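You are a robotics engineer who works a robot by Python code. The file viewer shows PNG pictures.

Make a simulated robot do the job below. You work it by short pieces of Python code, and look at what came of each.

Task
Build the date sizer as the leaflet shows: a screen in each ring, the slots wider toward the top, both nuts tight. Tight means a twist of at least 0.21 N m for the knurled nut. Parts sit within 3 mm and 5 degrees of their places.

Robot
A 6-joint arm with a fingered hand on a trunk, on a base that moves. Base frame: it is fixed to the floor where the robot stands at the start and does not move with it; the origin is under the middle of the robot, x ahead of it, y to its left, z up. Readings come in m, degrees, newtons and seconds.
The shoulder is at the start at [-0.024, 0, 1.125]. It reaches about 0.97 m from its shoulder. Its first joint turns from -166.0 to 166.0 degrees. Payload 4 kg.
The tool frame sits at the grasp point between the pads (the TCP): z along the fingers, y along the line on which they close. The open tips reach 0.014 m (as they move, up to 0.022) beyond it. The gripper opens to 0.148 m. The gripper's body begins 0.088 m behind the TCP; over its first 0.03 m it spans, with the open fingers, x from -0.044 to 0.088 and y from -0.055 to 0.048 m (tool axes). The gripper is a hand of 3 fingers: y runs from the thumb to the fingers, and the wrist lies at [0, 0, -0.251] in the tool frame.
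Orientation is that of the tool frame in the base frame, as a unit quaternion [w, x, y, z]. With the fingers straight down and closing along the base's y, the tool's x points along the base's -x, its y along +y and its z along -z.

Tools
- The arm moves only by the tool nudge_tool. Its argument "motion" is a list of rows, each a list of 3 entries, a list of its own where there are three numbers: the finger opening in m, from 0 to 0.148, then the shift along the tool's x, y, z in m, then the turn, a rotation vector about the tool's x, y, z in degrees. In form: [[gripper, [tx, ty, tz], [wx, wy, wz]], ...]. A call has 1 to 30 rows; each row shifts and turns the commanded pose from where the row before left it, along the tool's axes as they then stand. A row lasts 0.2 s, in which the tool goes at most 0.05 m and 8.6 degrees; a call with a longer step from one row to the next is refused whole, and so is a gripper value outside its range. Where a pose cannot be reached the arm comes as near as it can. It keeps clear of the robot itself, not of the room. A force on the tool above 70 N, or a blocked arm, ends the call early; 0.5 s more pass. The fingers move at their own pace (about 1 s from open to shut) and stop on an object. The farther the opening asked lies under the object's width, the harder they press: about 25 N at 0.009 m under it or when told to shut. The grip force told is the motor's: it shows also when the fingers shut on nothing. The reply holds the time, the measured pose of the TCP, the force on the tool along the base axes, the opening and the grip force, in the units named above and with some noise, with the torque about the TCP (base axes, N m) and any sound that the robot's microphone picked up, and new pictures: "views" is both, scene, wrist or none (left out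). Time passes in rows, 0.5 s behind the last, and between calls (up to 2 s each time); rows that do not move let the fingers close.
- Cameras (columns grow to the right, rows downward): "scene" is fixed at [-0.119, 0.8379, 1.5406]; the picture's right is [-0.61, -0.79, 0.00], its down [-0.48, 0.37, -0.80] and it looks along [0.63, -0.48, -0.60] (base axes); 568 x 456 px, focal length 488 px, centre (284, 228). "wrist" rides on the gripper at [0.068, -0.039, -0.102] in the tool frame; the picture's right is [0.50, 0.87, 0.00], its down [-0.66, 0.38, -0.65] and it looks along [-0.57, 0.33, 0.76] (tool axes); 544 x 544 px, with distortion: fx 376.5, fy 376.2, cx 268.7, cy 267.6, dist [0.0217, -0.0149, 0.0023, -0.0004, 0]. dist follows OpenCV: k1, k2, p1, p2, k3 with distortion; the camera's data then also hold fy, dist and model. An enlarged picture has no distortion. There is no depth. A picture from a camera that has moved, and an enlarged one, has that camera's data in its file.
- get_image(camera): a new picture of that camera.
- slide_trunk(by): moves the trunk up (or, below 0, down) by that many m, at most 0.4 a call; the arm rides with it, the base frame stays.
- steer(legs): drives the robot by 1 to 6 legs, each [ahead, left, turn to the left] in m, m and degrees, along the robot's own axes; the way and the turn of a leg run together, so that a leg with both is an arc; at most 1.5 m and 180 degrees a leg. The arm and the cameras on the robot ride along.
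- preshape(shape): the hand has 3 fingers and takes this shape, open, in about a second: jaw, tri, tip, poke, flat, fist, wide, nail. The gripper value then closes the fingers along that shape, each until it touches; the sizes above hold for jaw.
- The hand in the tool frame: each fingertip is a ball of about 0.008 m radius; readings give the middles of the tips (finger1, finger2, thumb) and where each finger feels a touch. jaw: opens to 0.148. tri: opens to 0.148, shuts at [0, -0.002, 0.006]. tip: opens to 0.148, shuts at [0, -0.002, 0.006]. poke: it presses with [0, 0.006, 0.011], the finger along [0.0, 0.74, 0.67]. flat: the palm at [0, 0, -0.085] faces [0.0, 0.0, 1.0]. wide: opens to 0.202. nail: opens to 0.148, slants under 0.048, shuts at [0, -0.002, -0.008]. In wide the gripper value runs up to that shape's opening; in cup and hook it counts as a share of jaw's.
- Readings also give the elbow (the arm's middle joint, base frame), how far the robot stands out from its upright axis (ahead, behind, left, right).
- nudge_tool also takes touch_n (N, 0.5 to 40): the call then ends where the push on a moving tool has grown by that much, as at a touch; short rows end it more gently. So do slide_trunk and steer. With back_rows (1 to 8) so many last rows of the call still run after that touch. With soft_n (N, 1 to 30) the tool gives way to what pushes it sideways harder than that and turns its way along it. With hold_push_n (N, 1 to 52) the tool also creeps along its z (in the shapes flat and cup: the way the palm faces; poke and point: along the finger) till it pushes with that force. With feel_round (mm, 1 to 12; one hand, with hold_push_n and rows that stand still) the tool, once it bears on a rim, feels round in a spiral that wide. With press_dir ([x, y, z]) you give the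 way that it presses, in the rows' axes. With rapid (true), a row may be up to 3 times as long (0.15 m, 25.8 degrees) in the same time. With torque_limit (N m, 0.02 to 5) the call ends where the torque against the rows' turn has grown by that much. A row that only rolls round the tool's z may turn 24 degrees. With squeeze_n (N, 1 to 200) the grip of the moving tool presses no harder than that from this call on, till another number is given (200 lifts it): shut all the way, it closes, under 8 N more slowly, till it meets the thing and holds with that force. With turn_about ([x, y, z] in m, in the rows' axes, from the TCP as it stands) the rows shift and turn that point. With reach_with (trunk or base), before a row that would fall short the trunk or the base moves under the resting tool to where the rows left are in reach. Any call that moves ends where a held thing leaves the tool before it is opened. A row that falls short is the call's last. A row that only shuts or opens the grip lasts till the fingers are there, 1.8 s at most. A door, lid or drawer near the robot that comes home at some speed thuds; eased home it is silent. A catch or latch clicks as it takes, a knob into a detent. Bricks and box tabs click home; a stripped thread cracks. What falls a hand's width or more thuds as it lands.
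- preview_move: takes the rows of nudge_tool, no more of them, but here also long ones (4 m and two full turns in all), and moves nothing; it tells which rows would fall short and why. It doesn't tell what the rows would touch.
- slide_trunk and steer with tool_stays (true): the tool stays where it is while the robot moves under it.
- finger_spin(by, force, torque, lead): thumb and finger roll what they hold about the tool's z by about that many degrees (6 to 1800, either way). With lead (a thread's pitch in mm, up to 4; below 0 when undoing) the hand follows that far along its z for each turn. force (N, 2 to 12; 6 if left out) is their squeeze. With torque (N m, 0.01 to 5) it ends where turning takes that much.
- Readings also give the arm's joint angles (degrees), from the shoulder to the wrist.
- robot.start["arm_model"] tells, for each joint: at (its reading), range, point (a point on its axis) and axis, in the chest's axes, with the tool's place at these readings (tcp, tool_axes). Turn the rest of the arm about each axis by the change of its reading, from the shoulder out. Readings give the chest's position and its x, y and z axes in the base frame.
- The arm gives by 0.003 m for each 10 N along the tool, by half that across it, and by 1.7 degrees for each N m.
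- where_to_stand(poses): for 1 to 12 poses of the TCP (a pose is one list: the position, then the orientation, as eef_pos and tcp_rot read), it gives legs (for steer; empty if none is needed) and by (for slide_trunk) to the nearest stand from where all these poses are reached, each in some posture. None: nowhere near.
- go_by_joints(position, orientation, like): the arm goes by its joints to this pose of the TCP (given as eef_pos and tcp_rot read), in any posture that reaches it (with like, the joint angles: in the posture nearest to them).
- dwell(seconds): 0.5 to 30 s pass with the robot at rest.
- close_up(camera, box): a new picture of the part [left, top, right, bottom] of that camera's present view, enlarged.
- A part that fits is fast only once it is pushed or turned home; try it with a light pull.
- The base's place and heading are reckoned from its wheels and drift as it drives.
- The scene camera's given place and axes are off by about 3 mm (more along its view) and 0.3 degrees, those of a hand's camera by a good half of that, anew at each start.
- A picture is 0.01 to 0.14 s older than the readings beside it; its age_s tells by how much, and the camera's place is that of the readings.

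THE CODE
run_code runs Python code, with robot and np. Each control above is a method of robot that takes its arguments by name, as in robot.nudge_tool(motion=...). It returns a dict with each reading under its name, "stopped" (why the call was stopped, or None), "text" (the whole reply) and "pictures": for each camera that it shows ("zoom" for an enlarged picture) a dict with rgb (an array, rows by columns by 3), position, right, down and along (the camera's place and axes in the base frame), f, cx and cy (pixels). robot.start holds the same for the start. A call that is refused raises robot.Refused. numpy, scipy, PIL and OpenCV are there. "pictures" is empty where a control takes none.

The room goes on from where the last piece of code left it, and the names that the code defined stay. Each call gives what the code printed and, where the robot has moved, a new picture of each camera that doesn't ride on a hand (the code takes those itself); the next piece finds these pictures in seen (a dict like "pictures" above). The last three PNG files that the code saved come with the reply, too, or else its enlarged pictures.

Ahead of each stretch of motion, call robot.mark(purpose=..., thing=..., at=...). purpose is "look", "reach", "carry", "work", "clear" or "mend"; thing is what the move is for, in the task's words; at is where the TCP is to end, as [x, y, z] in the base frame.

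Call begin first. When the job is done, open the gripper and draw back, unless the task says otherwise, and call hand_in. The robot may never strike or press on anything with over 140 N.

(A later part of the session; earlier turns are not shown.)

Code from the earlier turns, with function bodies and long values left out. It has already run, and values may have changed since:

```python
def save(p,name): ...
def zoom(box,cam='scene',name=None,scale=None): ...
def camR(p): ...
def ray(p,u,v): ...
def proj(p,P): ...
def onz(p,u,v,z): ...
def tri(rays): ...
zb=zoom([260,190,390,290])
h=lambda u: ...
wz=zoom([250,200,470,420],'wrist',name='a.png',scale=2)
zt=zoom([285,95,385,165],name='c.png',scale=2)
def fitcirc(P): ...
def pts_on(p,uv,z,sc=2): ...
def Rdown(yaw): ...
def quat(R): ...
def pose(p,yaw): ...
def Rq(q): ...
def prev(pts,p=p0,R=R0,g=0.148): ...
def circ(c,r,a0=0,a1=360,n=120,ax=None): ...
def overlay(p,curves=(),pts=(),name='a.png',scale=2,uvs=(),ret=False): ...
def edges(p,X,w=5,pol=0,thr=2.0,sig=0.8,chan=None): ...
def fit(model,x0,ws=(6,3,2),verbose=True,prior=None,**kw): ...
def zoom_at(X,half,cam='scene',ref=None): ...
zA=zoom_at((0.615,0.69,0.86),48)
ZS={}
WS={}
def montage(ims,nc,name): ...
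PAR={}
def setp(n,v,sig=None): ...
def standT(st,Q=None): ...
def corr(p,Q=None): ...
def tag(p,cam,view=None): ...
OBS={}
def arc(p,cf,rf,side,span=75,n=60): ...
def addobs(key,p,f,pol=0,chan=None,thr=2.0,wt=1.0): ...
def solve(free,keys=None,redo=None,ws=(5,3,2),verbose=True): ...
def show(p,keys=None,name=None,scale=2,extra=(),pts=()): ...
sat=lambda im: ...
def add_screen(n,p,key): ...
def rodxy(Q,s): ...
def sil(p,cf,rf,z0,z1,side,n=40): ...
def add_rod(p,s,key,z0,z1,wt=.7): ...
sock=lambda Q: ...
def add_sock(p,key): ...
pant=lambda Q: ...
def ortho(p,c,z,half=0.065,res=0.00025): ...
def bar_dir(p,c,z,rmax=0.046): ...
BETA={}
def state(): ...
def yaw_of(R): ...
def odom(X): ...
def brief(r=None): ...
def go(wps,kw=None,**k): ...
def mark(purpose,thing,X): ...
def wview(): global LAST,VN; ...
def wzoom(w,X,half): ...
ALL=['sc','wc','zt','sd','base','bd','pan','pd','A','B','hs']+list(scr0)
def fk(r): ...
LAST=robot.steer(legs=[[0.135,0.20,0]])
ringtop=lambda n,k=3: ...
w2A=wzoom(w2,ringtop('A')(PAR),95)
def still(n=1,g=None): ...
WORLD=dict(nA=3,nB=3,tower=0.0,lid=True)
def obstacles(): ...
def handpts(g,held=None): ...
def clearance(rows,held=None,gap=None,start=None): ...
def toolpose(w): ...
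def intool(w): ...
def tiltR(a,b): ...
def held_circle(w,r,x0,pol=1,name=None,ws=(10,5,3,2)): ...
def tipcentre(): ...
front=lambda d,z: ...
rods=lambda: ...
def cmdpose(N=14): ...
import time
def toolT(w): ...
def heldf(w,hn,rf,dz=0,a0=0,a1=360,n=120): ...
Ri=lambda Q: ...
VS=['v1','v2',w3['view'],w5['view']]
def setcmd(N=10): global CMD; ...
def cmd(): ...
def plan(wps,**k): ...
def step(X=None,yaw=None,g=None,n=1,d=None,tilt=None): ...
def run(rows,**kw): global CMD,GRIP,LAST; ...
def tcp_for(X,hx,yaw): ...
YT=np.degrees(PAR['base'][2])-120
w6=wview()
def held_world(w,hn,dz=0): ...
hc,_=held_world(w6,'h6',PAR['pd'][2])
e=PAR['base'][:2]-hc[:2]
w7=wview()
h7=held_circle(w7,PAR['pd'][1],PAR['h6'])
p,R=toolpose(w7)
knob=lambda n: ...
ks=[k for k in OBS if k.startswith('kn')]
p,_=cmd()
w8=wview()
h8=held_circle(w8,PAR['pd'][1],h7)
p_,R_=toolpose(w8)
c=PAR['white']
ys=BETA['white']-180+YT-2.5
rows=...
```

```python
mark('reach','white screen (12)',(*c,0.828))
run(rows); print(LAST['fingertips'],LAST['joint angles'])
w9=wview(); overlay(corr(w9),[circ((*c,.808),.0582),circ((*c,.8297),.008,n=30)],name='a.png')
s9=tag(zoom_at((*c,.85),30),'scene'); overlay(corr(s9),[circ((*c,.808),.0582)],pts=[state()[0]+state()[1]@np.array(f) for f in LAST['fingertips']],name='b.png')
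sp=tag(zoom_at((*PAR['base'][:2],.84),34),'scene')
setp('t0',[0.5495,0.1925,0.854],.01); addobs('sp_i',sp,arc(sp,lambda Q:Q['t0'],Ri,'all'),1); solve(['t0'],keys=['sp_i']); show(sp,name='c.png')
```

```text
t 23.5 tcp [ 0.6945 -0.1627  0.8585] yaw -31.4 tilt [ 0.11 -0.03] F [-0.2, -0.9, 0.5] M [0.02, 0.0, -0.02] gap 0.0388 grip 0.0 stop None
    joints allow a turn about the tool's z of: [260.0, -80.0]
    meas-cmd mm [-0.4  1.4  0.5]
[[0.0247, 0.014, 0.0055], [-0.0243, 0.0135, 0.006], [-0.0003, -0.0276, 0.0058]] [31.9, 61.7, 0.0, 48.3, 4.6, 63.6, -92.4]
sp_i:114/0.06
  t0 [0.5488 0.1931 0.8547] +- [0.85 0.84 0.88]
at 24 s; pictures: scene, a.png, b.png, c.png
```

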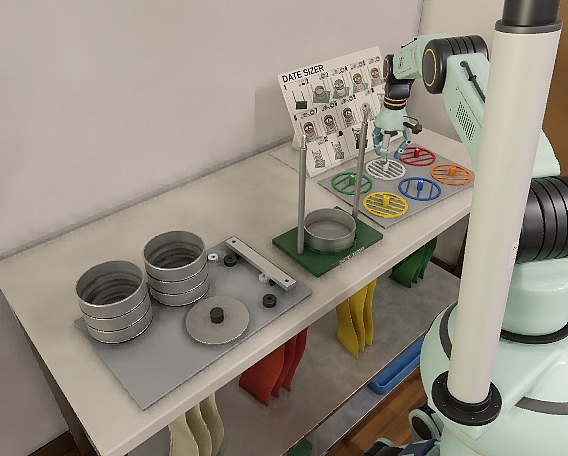

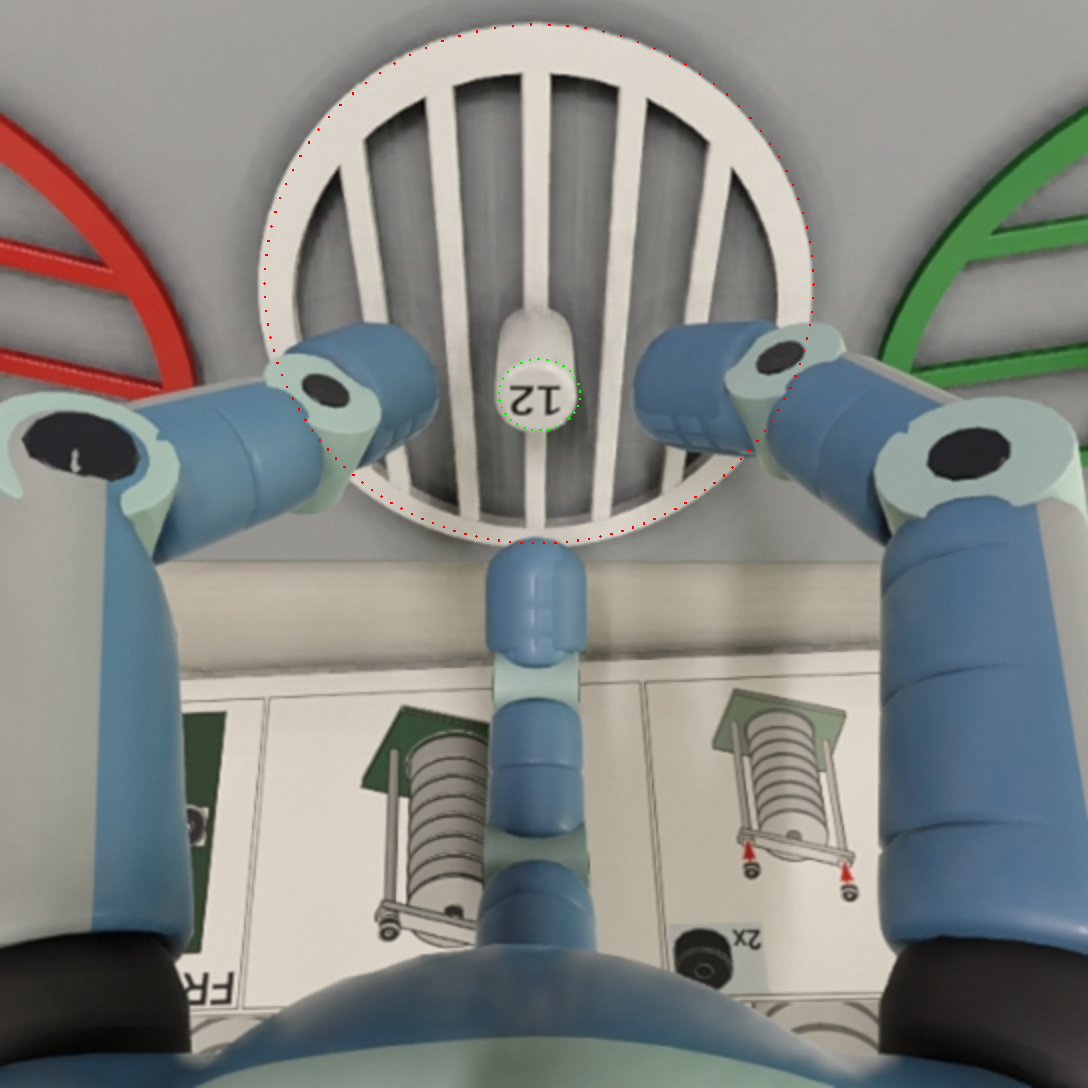

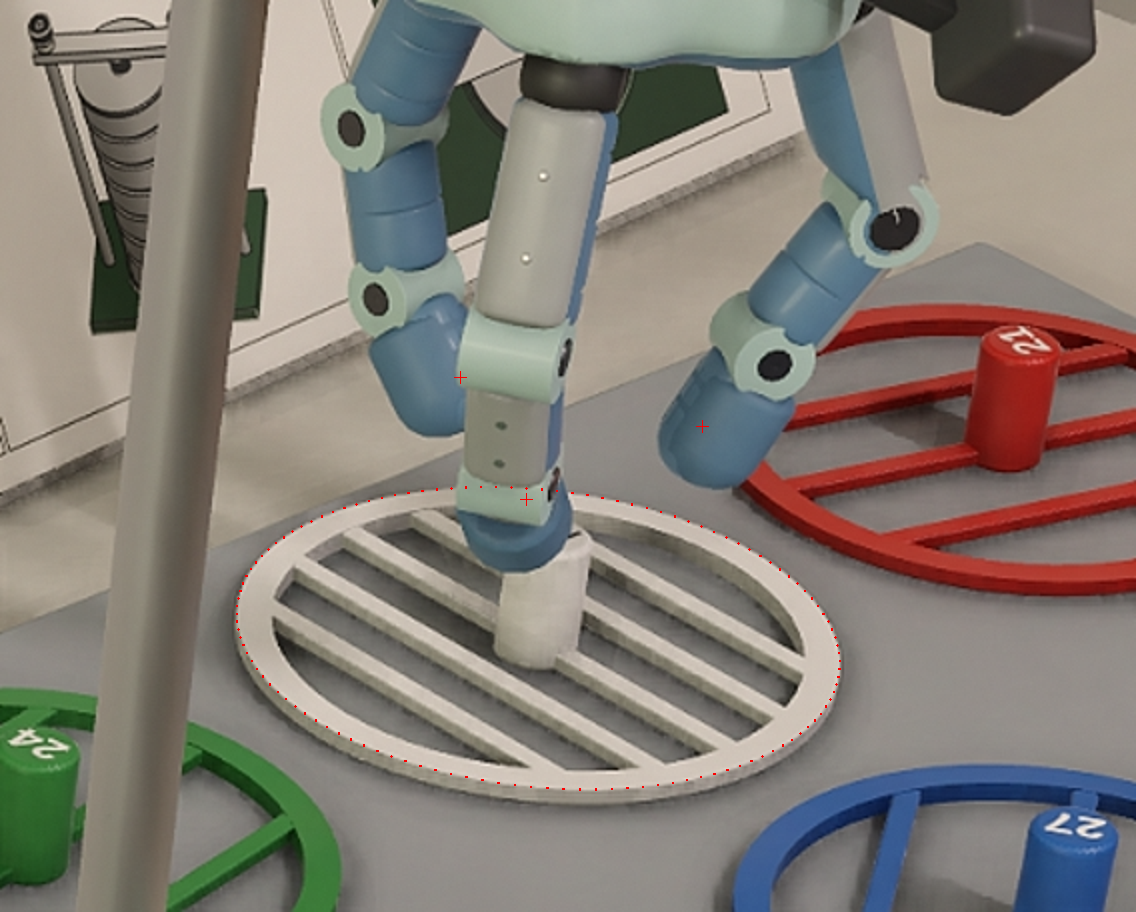

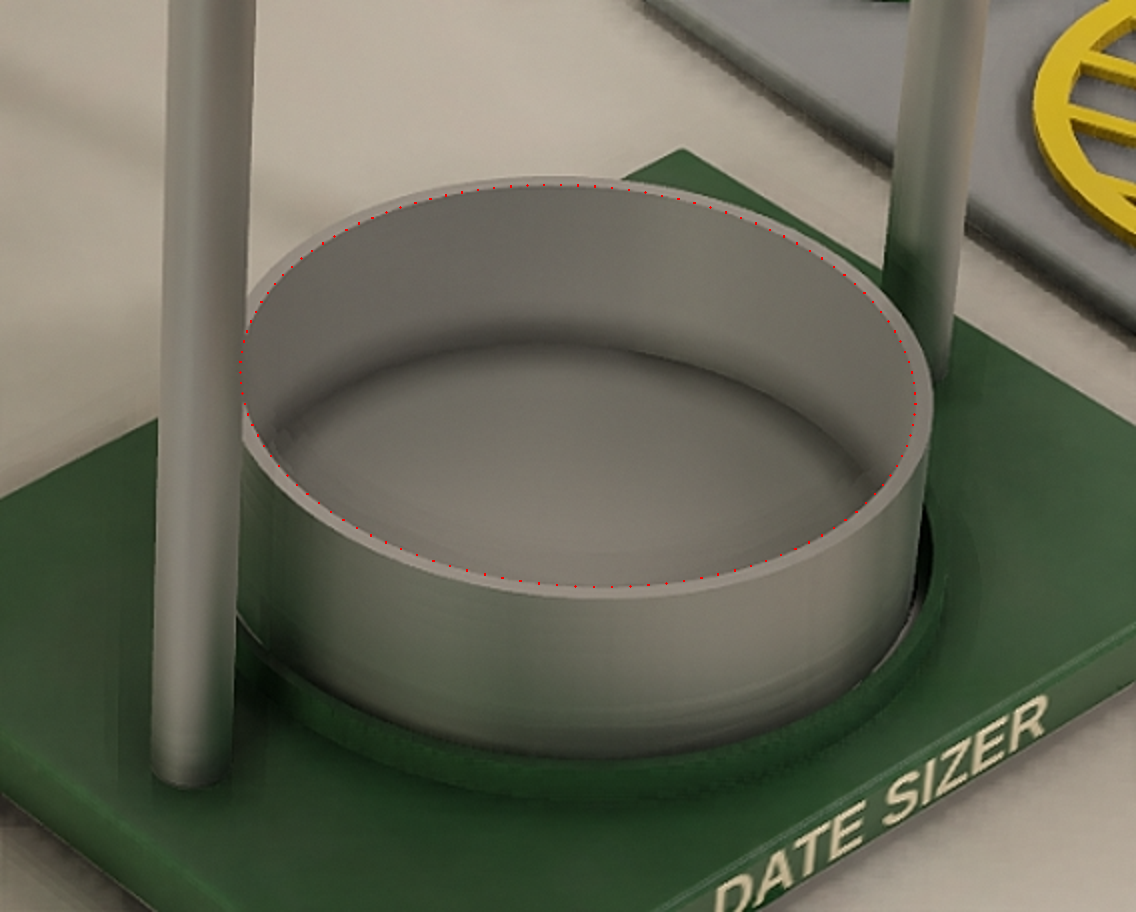

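```python
def add_screen_w(n,w,key):
    ch=None if n=='white' else sat
    top=lambda Q:(*Q[n],Q['zt'][0]+Q['sd'][2])
    addobs(key+'it',w,arc(w,top,lambda Q:Q['sd'][1],'near',75),1,ch,wt=1.5)
    addobs(key+'ot',w,arc(w,top,lambda Q:Q['sd'][0],'all'),-1,ch,wt=1.0)
add_screen_w('white',w9,'w9'); VS.append(w9['view'])
t0=time.time(); solve(ALL+VS+['st1','h5','h6'],redo=['w9it','w9ot'],ws=(4,2),verbose=-1); print(time.time()-t0,PAR['wc'],PAR['st1'],PAR['zt'],PAR['white'],PAR['base'],PAR[w9['view']])
c=PAR['white']; zg=PAR['zt'][0]+0.0228
mark('reach','white screen (12)',(*c,zg))
p,_=state(); e=np.array([*c,zg])-p
run(step(d=[e[0],e[1],e[2]*.35],g=0.036)+step(d=[0,0,e[2]*.4],g=0.033)+step(d=[0,0,e[2]*.25],g=0.03)+still(1,0.03)+still(1,0.0)+still(1,0.0),squeeze_n=10)
print(LAST['fingertips'])
w10=wview(); overlay(corr(w10),[circ((*c,.808),.0582),circ((*c,.8297),.008,n=30)],name='a.png'); s=zoom_at((*c,.83),26); save(s,'b.png')
```

```text
w9it:51/0.22 w9ot:100/0.79
51.07676887512207 [-0.0001 -0.0001  0.0017 -0.002  -0.0004 -0.0003] [0.0022 0.0034 0.001 ] [0.8047] [ 0.6953 -0.1647] [0.5495 0.1924 1.6135] [-0.      0.0002 -0.0002  0.0005  0.0004  0.0002]
t 26.1 tcp [ 0.6946 -0.1653  0.8263] yaw -31.4 tilt [ 0.08 -0.14] F [-0.3, 0.1, -0.3] M [-0.01, 0.0, 0.01] gap 0.0126 grip 9.9 stop None
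    mean force: [0.15, -0.01, 0.17]
    touch: [[0.0074, 0.005, 0.0049], [-0.0078, 0.0057, 0.005], [-0.0003, -0.0063, 0.0049]]
    joints allow a turn about the tool's z of: [260.0, -80.0]
    meas-cmd mm [-1.2  0.8 -0.7]
[[0.0124, 0.0066, 0.0053], [-0.0118, 0.0073, 0.0049], [0.0004, -0.0135, 0.0051]]
at 26 s; pictures: scene, a.png, b.png
```

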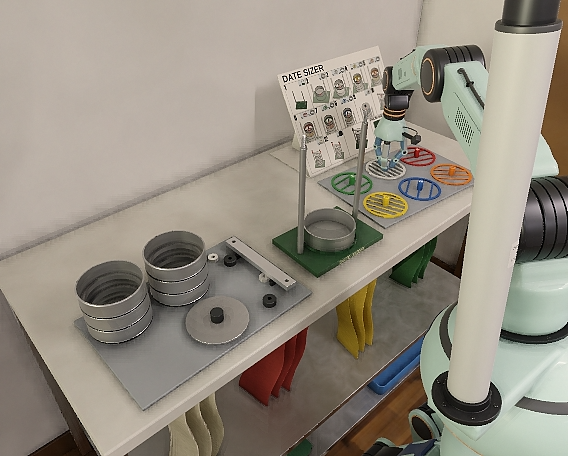

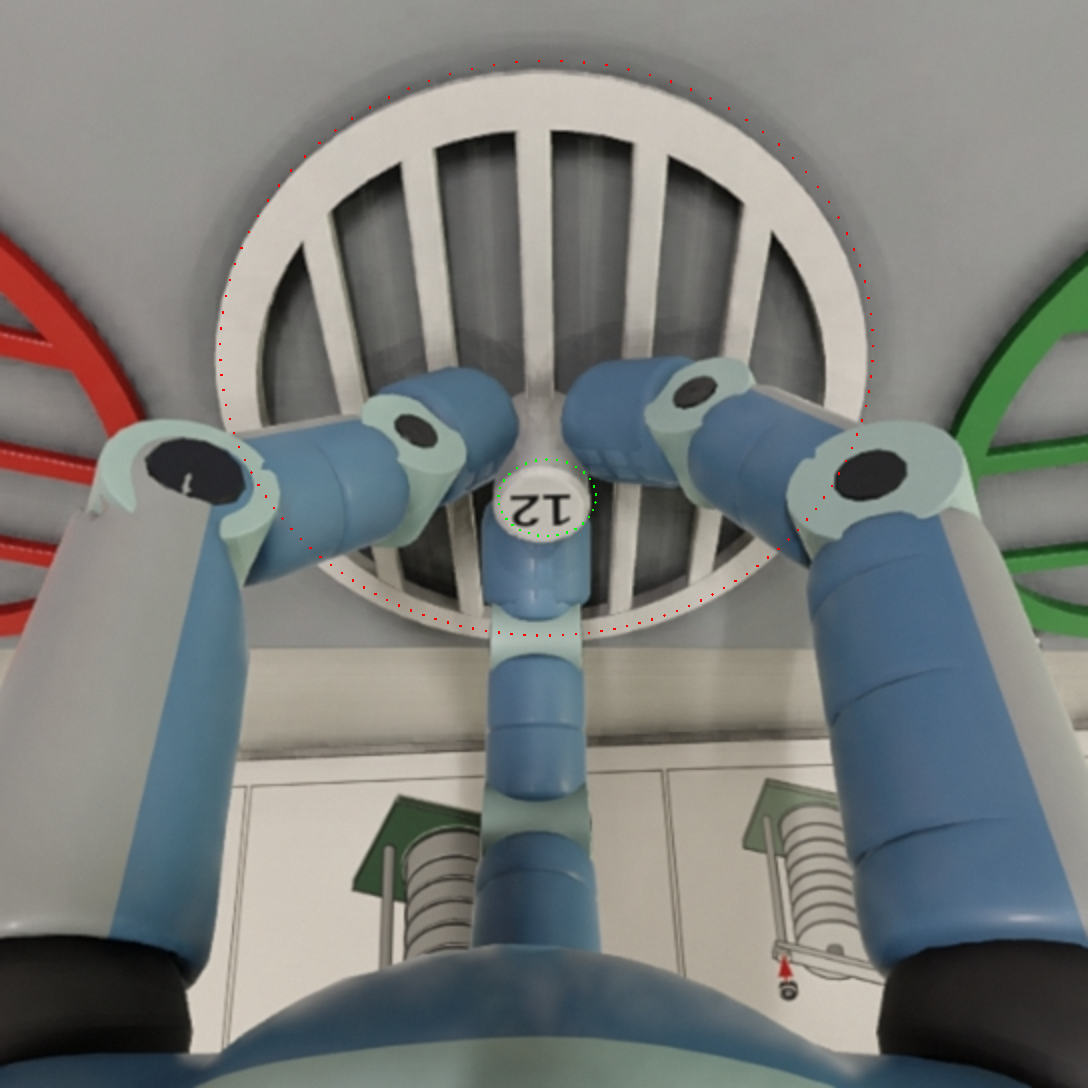

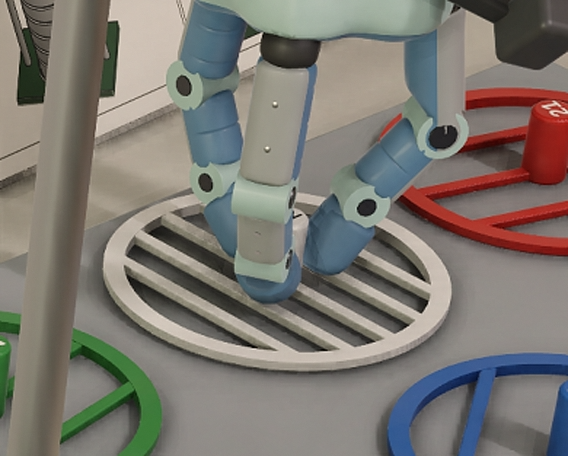

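```python
RT=lambda n:np.array(ringtop(n,WORLD['n'+n])(PAR))
ims=[]
for p in (w2A,zA):
    ims.append(overlay(corr(p),[circ(RT('A')-[0,0,d],r) for d,r in((0,.0594),(.028,.0594),(.028,.053),(.04,.053))],scale=1.5,ret=True))
montage(ims,2,'c.png')
YA=-50
p,_=cmd(); a=RT('A')
rows=plan([((p[0],p[1],0.885),None),((0.45,-0.02,0.92),None),((0.44,0.40,0.965),None),((a[0],a[1],0.97),YA),((a[0],a[1],a[2]+0.032),YA)],blend=[.035,.15,.15,.02],v=.048)+still(2)
print(len(rows),clearance(rows,held=(.0582,.0215),gap=.016),robot.preview_move(motion=rows)['text'])
```

```text
29 {'rodL': 0.038, 'rodR': 0.041, 'A': 0.011, 'B': 0.022} every row is in reach
fingertips at the last pose, as now bent (base frame): [[0.599, 0.705, 0.941], [0.615, 0.687, 0.941], [0.592, 0.683, 0.941]]
at 26 s; pictures: scene, c.png
```

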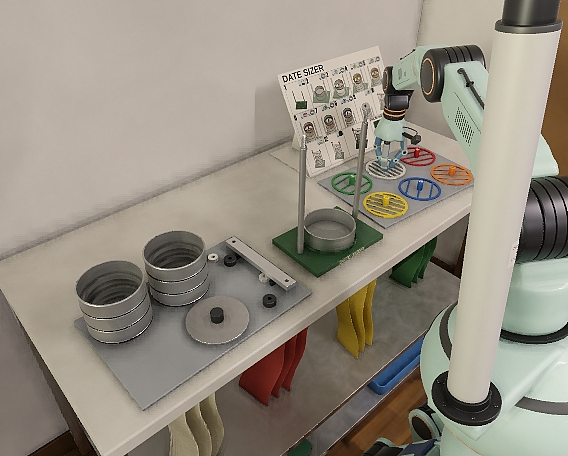

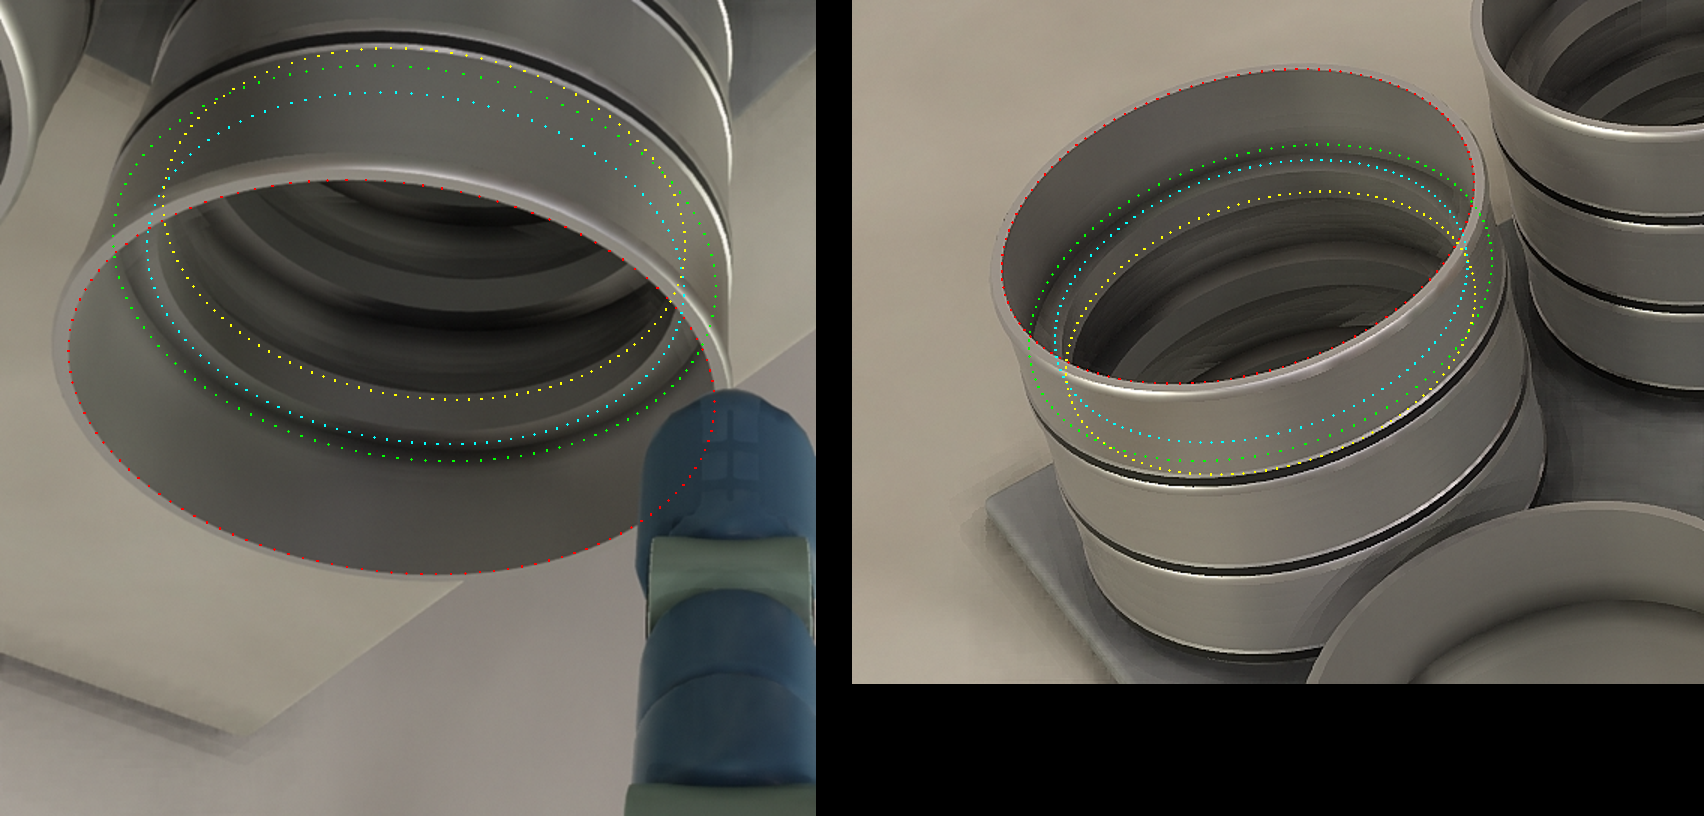

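```python
mark('carry','white screen (12)',(a[0],a[1],a[2]-0.01))
run(rows); print(LAST['fingertips'])
w11=wview(); s11=tag(zoom_at(a,44),'scene')
setp('h11',[0,0,0.0185,0,0],[.01,.01,.01,.1,.1])
So=lambda Q:Q['sd'][0]; Si=lambda Q:Q['sd'][1]
ex=[heldf(w11,'h11',So)(PAR),heldf(w11,'h11',Si)(PAR),circ(a,.0594)]
overlay(corr(w11),ex,name='a.png'); overlay(corr(s11),ex,name='b.png')
```

```text
t 32.0 tcp [0.6037 0.6967 0.9453] yaw -49.7 tilt [0.1  0.21] F [-0.2, -1.0, -0.1] M [-0.01, -0.03, 0.02] gap 0.0122 grip 9.9 stop None
    mean force: [-0.34, 0.05, -0.32]
    touch: [[0.0065, 0.0048, 0.0046], [-0.0067, 0.0049, 0.0053], [0.0005, -0.0056, 0.0051]]
    joints allow a turn about the tool's z of: [160.0, -180.0]
    meas-cmd mm [ 0.   2.3 -0.5]
[[0.0117, 0.0069, 0.0059], [-0.0118, 0.0073, 0.0049], [0.0002, -0.0113, 0.0054]]
at 32 s; pictures: scene, a.png, b.png
```

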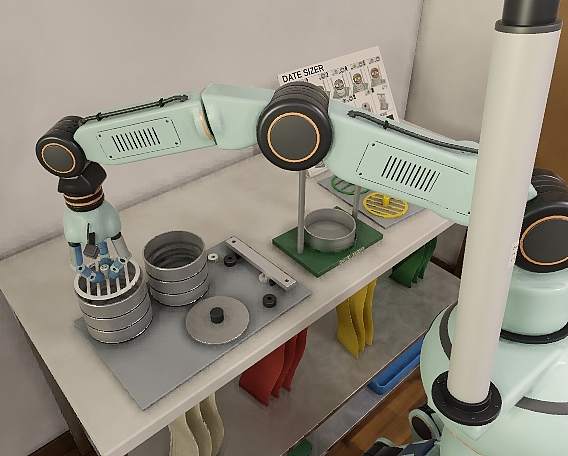

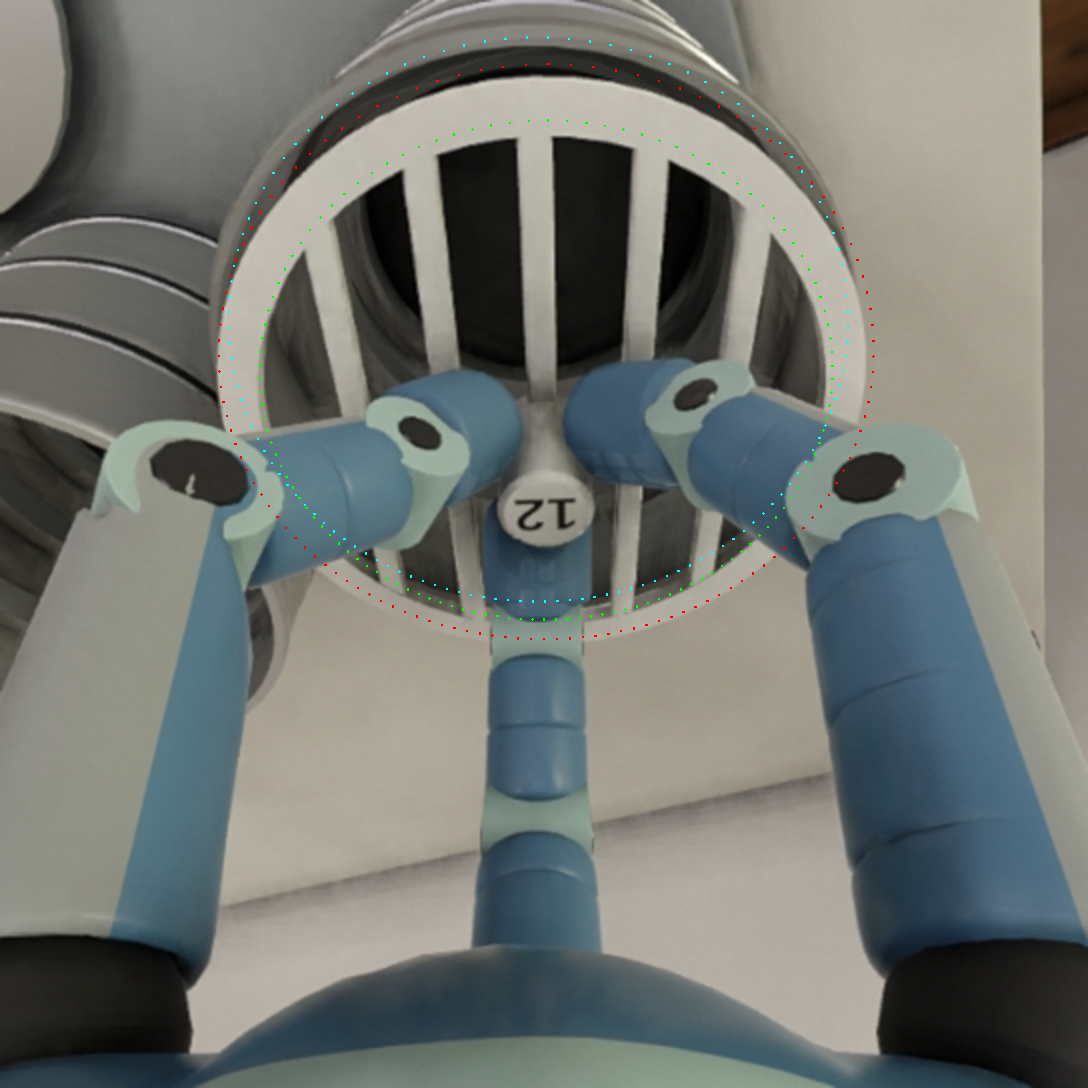

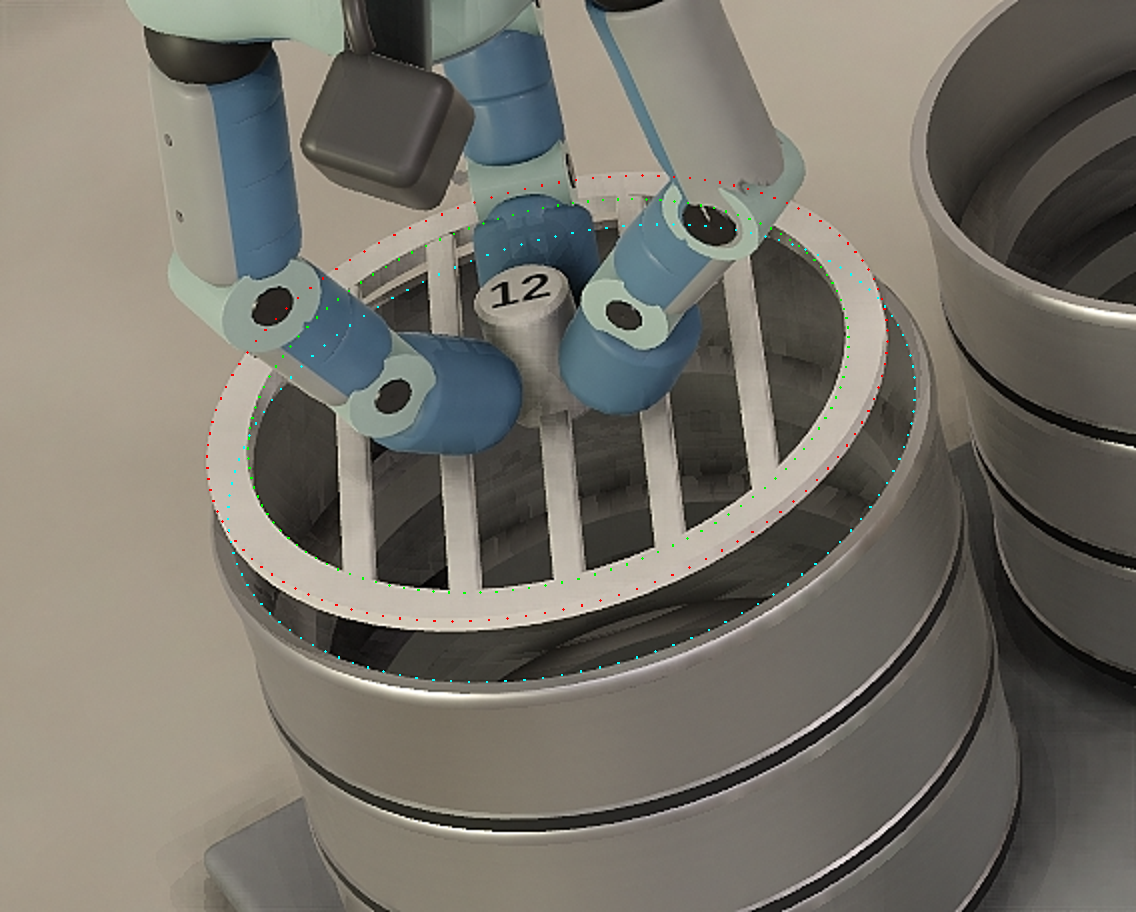

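```python
def tool_az(w,p):  # azimuth (tool frame) of a camera as seen from the TCP
    pt,R=toolT(w)(PAR); d=R.T@(corr(p)['position']-pt); return np.degrees(np.arctan2(d[1],d[0]))
def loose(w): setp(w['view'],np.zeros(6),[.002]*3+[.003]*3)
def fit_screen_over(n,col,w,s,hn,ws=(10,6,3,2),name='a.png'):
    loose(w); ch=None if col=='white' else sat; ks=[]; k=WORLD['n'+n]
    for p,t in((w,'w'),(s,'s')):
        az=tool_az(w,p)
        addobs(hn+t+'i',p,heldf(w,hn,Si,0,az-80,az+80,70),1,ch,wt=1.5); addobs(hn+t+'o',p,heldf(w,hn,So,0,az+100,az+260,70),-1,ch); ks+=[hn+t+'i',hn+t+'o']
    addobs(hn+'wn',w,heldf(w,hn,So,0.002,-30-60,-30+60,50),-1,ch); ks.append(hn+'wn')
    addobs(hn+'wr',w,arc(w,ringtop(n,k),Ri,'near',45),1,wt=1.5); ks.append(hn+'wr')
    solve([hn,w['view']],keys=ks,ws=ws)
    montage([show(w,ks,scale=1.5),show(s,ks,scale=1.5,extra=[circ(RT(n),.0594)])],2,name)
    hc,tl=held_world(w,hn,0.003); print('view',PAR[w['view']],'screen bottom',hc,'tilt',tl,'offset mm',(hc-RT(n))*1000)
    for q in ks: del OBS[q]
    return hc
hc=fit_screen_over('A','white',w11,s11,'h11')
```

```text
h11wi:54/0.18 h11wo:43/0.08 h11si:61/0.05 h11so:45/0.07 h11wn:50/0.68 h11wr:60/0.14
  h11 [-0.0019  0.0005  0.0184  0.0167 -0.0068] +- [0.07 0.08 0.21 3.02 2.93]
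view [-0.0008  0.0012  0.0003  0.0006 -0.0002  0.0002] screen bottom [0.6051 0.6957 0.9248] tilt [-0.8431  0.6299] offset mm [ 1.3744  1.3193 10.9711]
at 32 s; pictures: a.png
```

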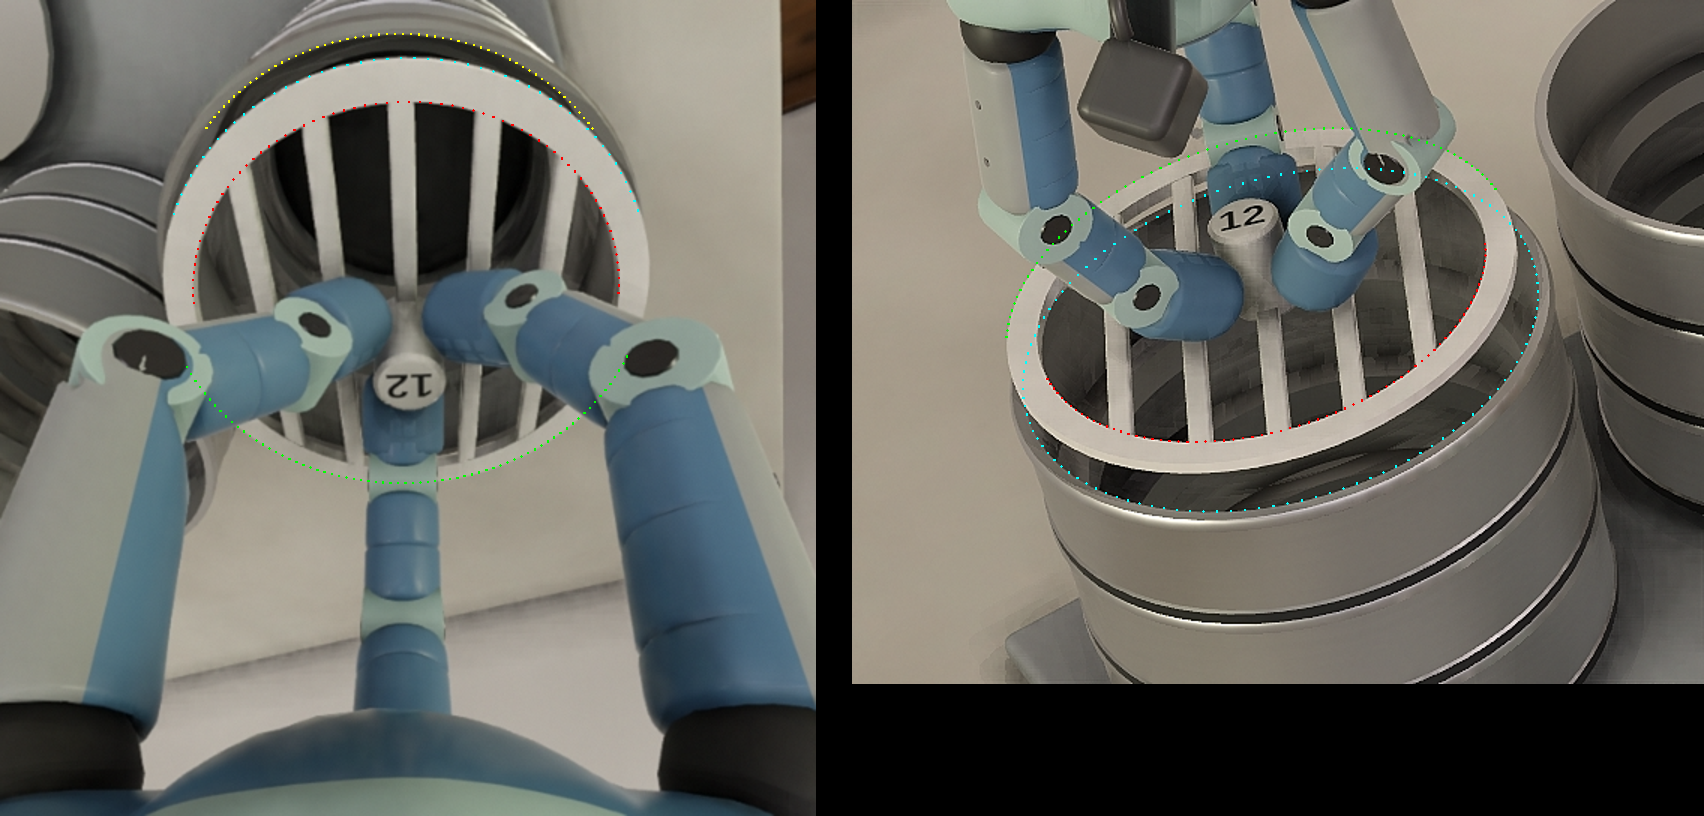

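```python
def lower_screen(n,hc,hn):
    global wS
    e=RT(n)-hc; tot=e[2]-0.031
    mark('carry','screen into ring',state()[0]+[e[0],e[1],tot]); z0=state()[0][2]
    run(step(d=[e[0],e[1],-.003])+step(d=[0,0,tot+.003+.008],n=5)+step(d=[0,0,-.013],n=5),touch_n=3)
    print('went down',state()[0][2]-z0,'expected',tot)
    wS=wview(); s=tag(zoom_at(RT(n),44),'scene')
    ex=[heldf(wS,hn,So)(PAR),circ(RT(n),.0594)]
    montage([overlay(corr(wS),ex,scale=1.5,ret=True),overlay(corr(s),ex,scale=1.5,ret=True)],2,'a.png')
lower_screen('A',hc,'h11')
```

```text
t 35.0 tcp [0.6019 0.6945 0.9038] yaw -49.7 tilt [0.1  0.21] F [0.0, 0.2, -0.1] M [0.02, -0.02, 0.01] gap 0.0125 grip 10.5 stop stopped in row 11: the force on the tool changed by as much as was asked; the commanded pose now lies on the row's line, as far along as the tool got
    touch: [[0.0071, 0.0033, 0.0072], [-0.0062, 0.0035, 0.0051], [-0.0002, -0.0086, 0.0035]]
    joints allow a turn about the tool's z of: [160.0, -180.0]
    stopped in row 11: the force on the tool changed by as much as was asked; the commanded pose now lies on the row's line, as far along as the tool got
    meas-cmd mm [-0.1  1.  -0.7]
went down -0.04149999999999998 expected -0.041971093622997085
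at 35 s; pictures: scene, a.png
```

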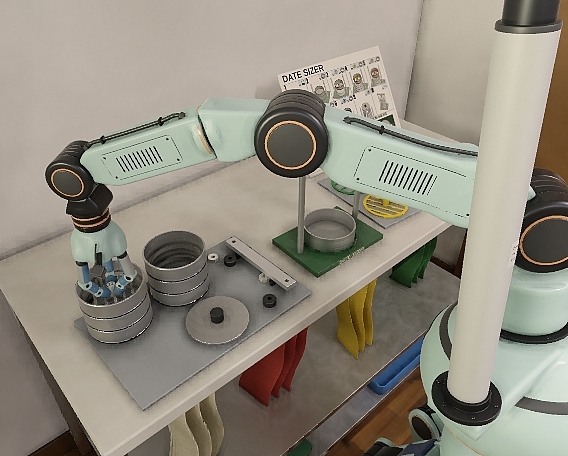

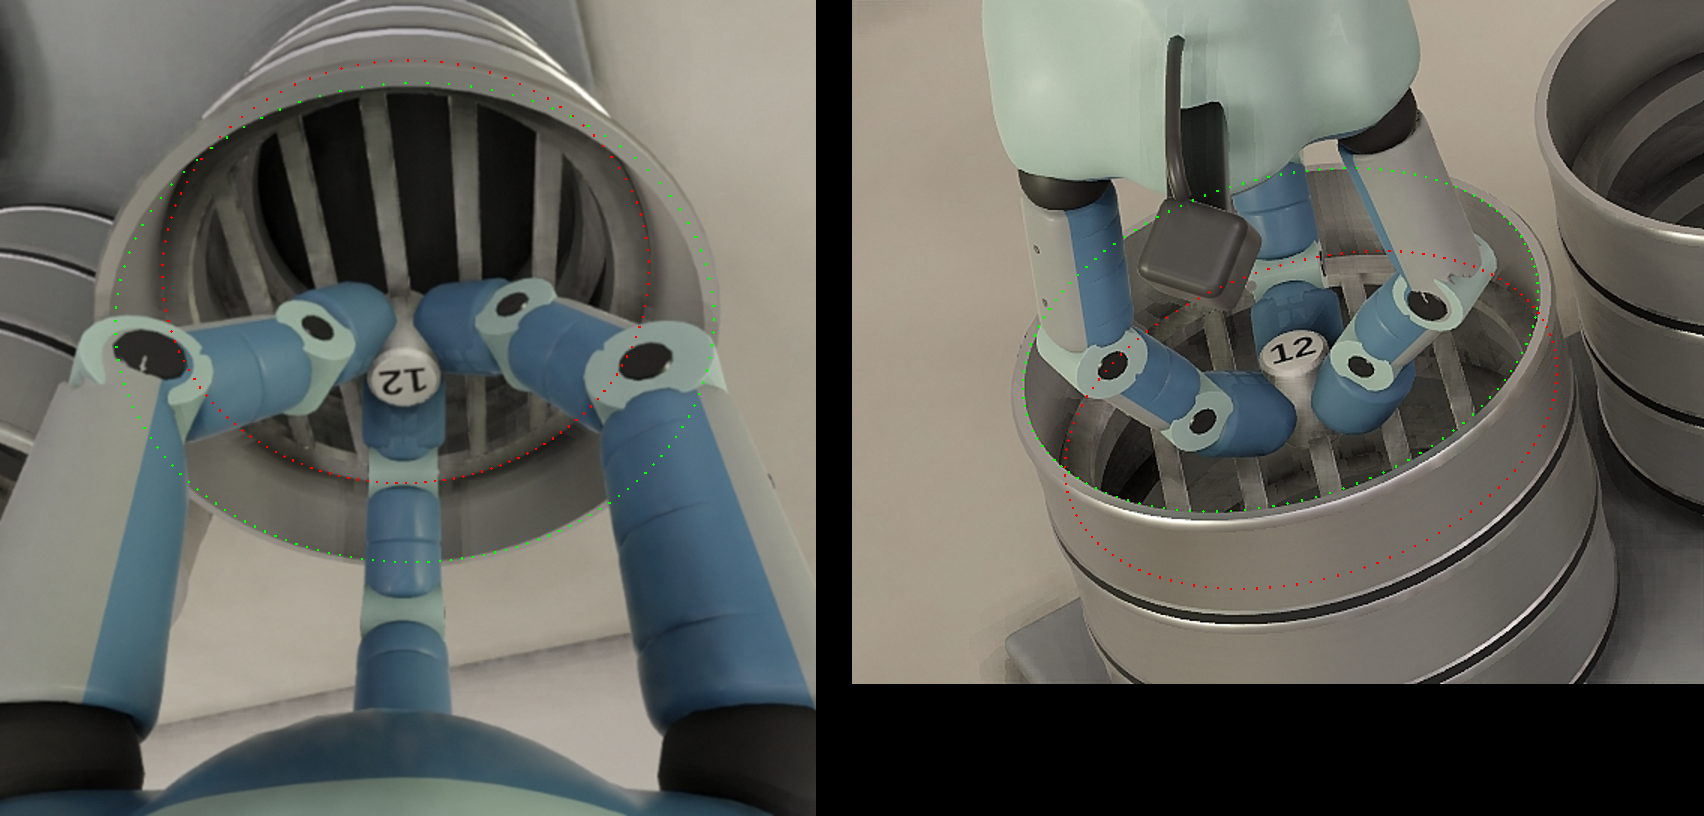

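```python
def release_screen(n,hn):
    a=RT(n); p,_=state(); dz=a[2]+0.027-p[2]
    mark('reach','ring with its screen',(a[0],a[1],a[2]-.006))
    e=a[:2]-p[:2]
    run(still(1,0.035)+step(d=[0,0,dz*.3],g=0.05)+step(d=[e[0]/2,e[1]/2,dz*.45],g=0.07)+step(d=[e[0]/2,e[1]/2,dz*.25],g=0.09)+still(1,0.146))
    w=wview(); s=tag(zoom_at(a,44),'scene'); k=WORLD['n'+n]; loose(w)
    ks=['r_w','r_s']; addobs('r_w',w,arc(w,ringtop(n,k),Ri,'all'),1); addobs('r_s',s,arc(s,ringtop(n,k),Ri,'all'),1)
    solve([w['view'],n],keys=ks,ws=(5,3,2)); print('view',PAR[w['view']])
    b,im=bar_dir(corr(w),PAR[n],a[2]-0.028,0.035); print('bars',b)
    ex=[circ(RT(n)-[0,0,.028],.0514),circ(RT(n)-[0,0,.0062],.008,n=30)]
    montage([show(w,ks,scale=1.5,extra=ex),show(s,ks,scale=1.5,extra=ex)],2,'a.png')
    for q in ks: del OBS[q]
    return w,b
w12,b=release_screen('A','h11')
```

```text
t 37.8 tcp [0.6044 0.695  0.9409] yaw -49.7 tilt [0.1  0.21] F [-0.5, 0.7, -0.7] M [-0.01, 0.01, -0.03] gap 0.1461 grip 0.2 stop None
    joints allow a turn about the tool's z of: [160.0, -180.0]
    meas-cmd mm [ 0.6  1.6 -0.6]
r_w:111/0.09 r_s:101/0.07
  A [0.6032 0.6941] +- [0.12 0.11]
view [-0.0001  0.0012 -0.0005  0.001  -0.0003  0.0002]
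bars 167.5
at 38 s; pictures: scene, a.png
```

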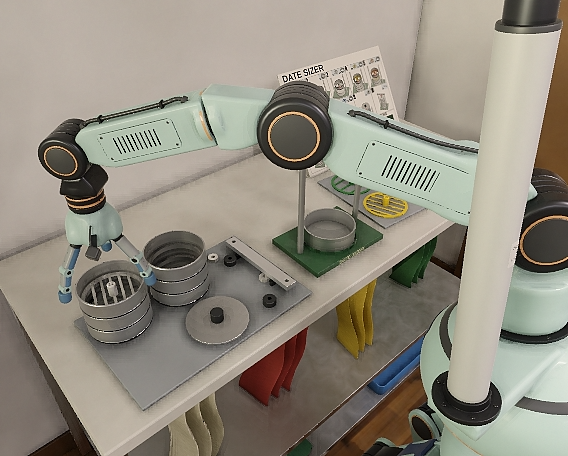

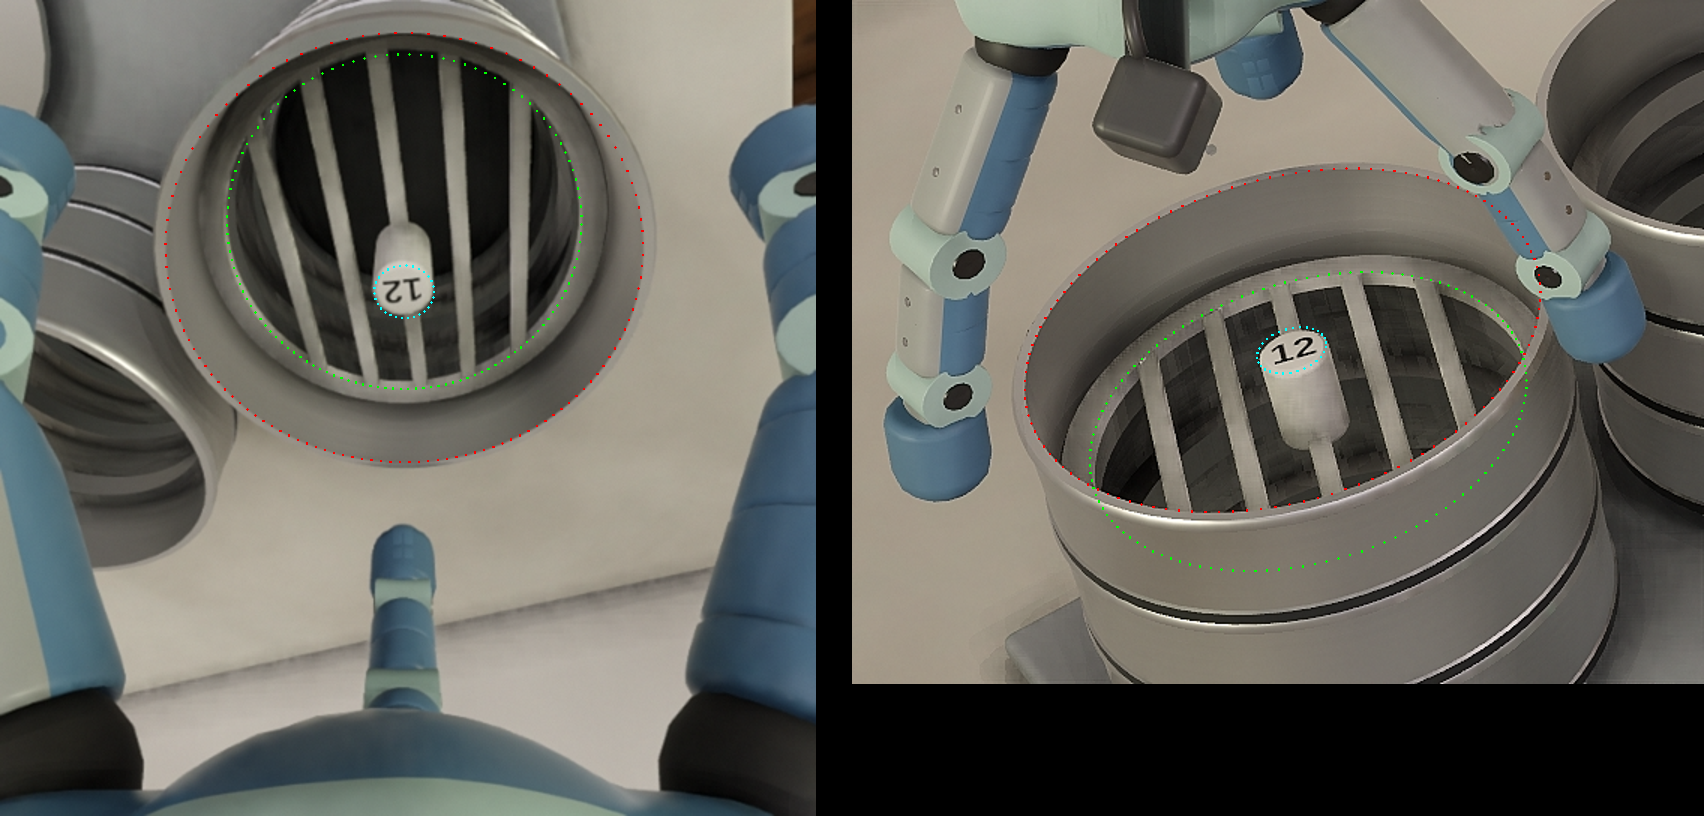

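```python
def grab_ring(n,w,b):
    a=RT(n); yaw=((b-30+90)%180)-90; p=state()[0]+PAR[w['view']][:3]; e=np.array([a[0],a[1],a[2]-.0055])-p
    print('yaw',yaw); mark('reach','ring with its screen',a-[0,0,.0055])
    y0=yaw_of(cmd()[1]); pc=cmd()[0]
    rows=plan([(pc+[e[0],e[1],e[2]*.4],yaw,.146),(pc+e,yaw,.144)],v=.015,acc=.008,blend=.005)
    run(rows+still(1,0.14)+still(1,0.0)+still(1,0.0),squeeze_n=15); print(LAST['fingertips'],tipcentre())
    w2_=wview(); x=held_circle(w2_,PAR['pd'][1],[-.001,0,-.0055,0,0])
    s=tag(zoom_at(a,44),'scene')
    montage([overlay(intool(w2_),[circ(x[:3],.0594,ax=tiltR(*x[3:]))],scale=1.5,ret=True),overlay(corr(s),[circ(a,.0594)],scale=1.5,ret=True)],2,'a.png')
    return x
hx=grab_ring('A',w12,b)
```

```text
yaw -42.5
t 41.0 tcp [0.6017 0.6913 0.9083] yaw -42.8 tilt [-0.02  0.26] F [0.3, 0.7, 0.8] M [-0.07, 0.1, 0.01] gap 0.1203 grip 14.7 stop None
    mean force: [0.11, 0.19, 0.01]
    touch: [[0.0558, 0.0307, 0.0066], [-0.0527, 0.0319, 0.0062], [0.0002, -0.0613, 0.0072]]
    joints allow a turn about the tool's z of: [170.0, -170.0]
    meas-cmd mm [-0.9  0.  -1.1]
[[0.06, 0.0343, 0.0063], [-0.0578, 0.0324, 0.0059], [0.0006, -0.0662, 0.0073]] (array([0.0016, 0.001 ]), np.float64(0.06720788419698533))
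fit [-0.0001 -0.0001 -0.0041 -0.0038 -0.0043] n 167 inl 165 med 0.06
  tilt deg [-0.2178 -0.2471]
at 41 s; pictures: scene, a.png
```

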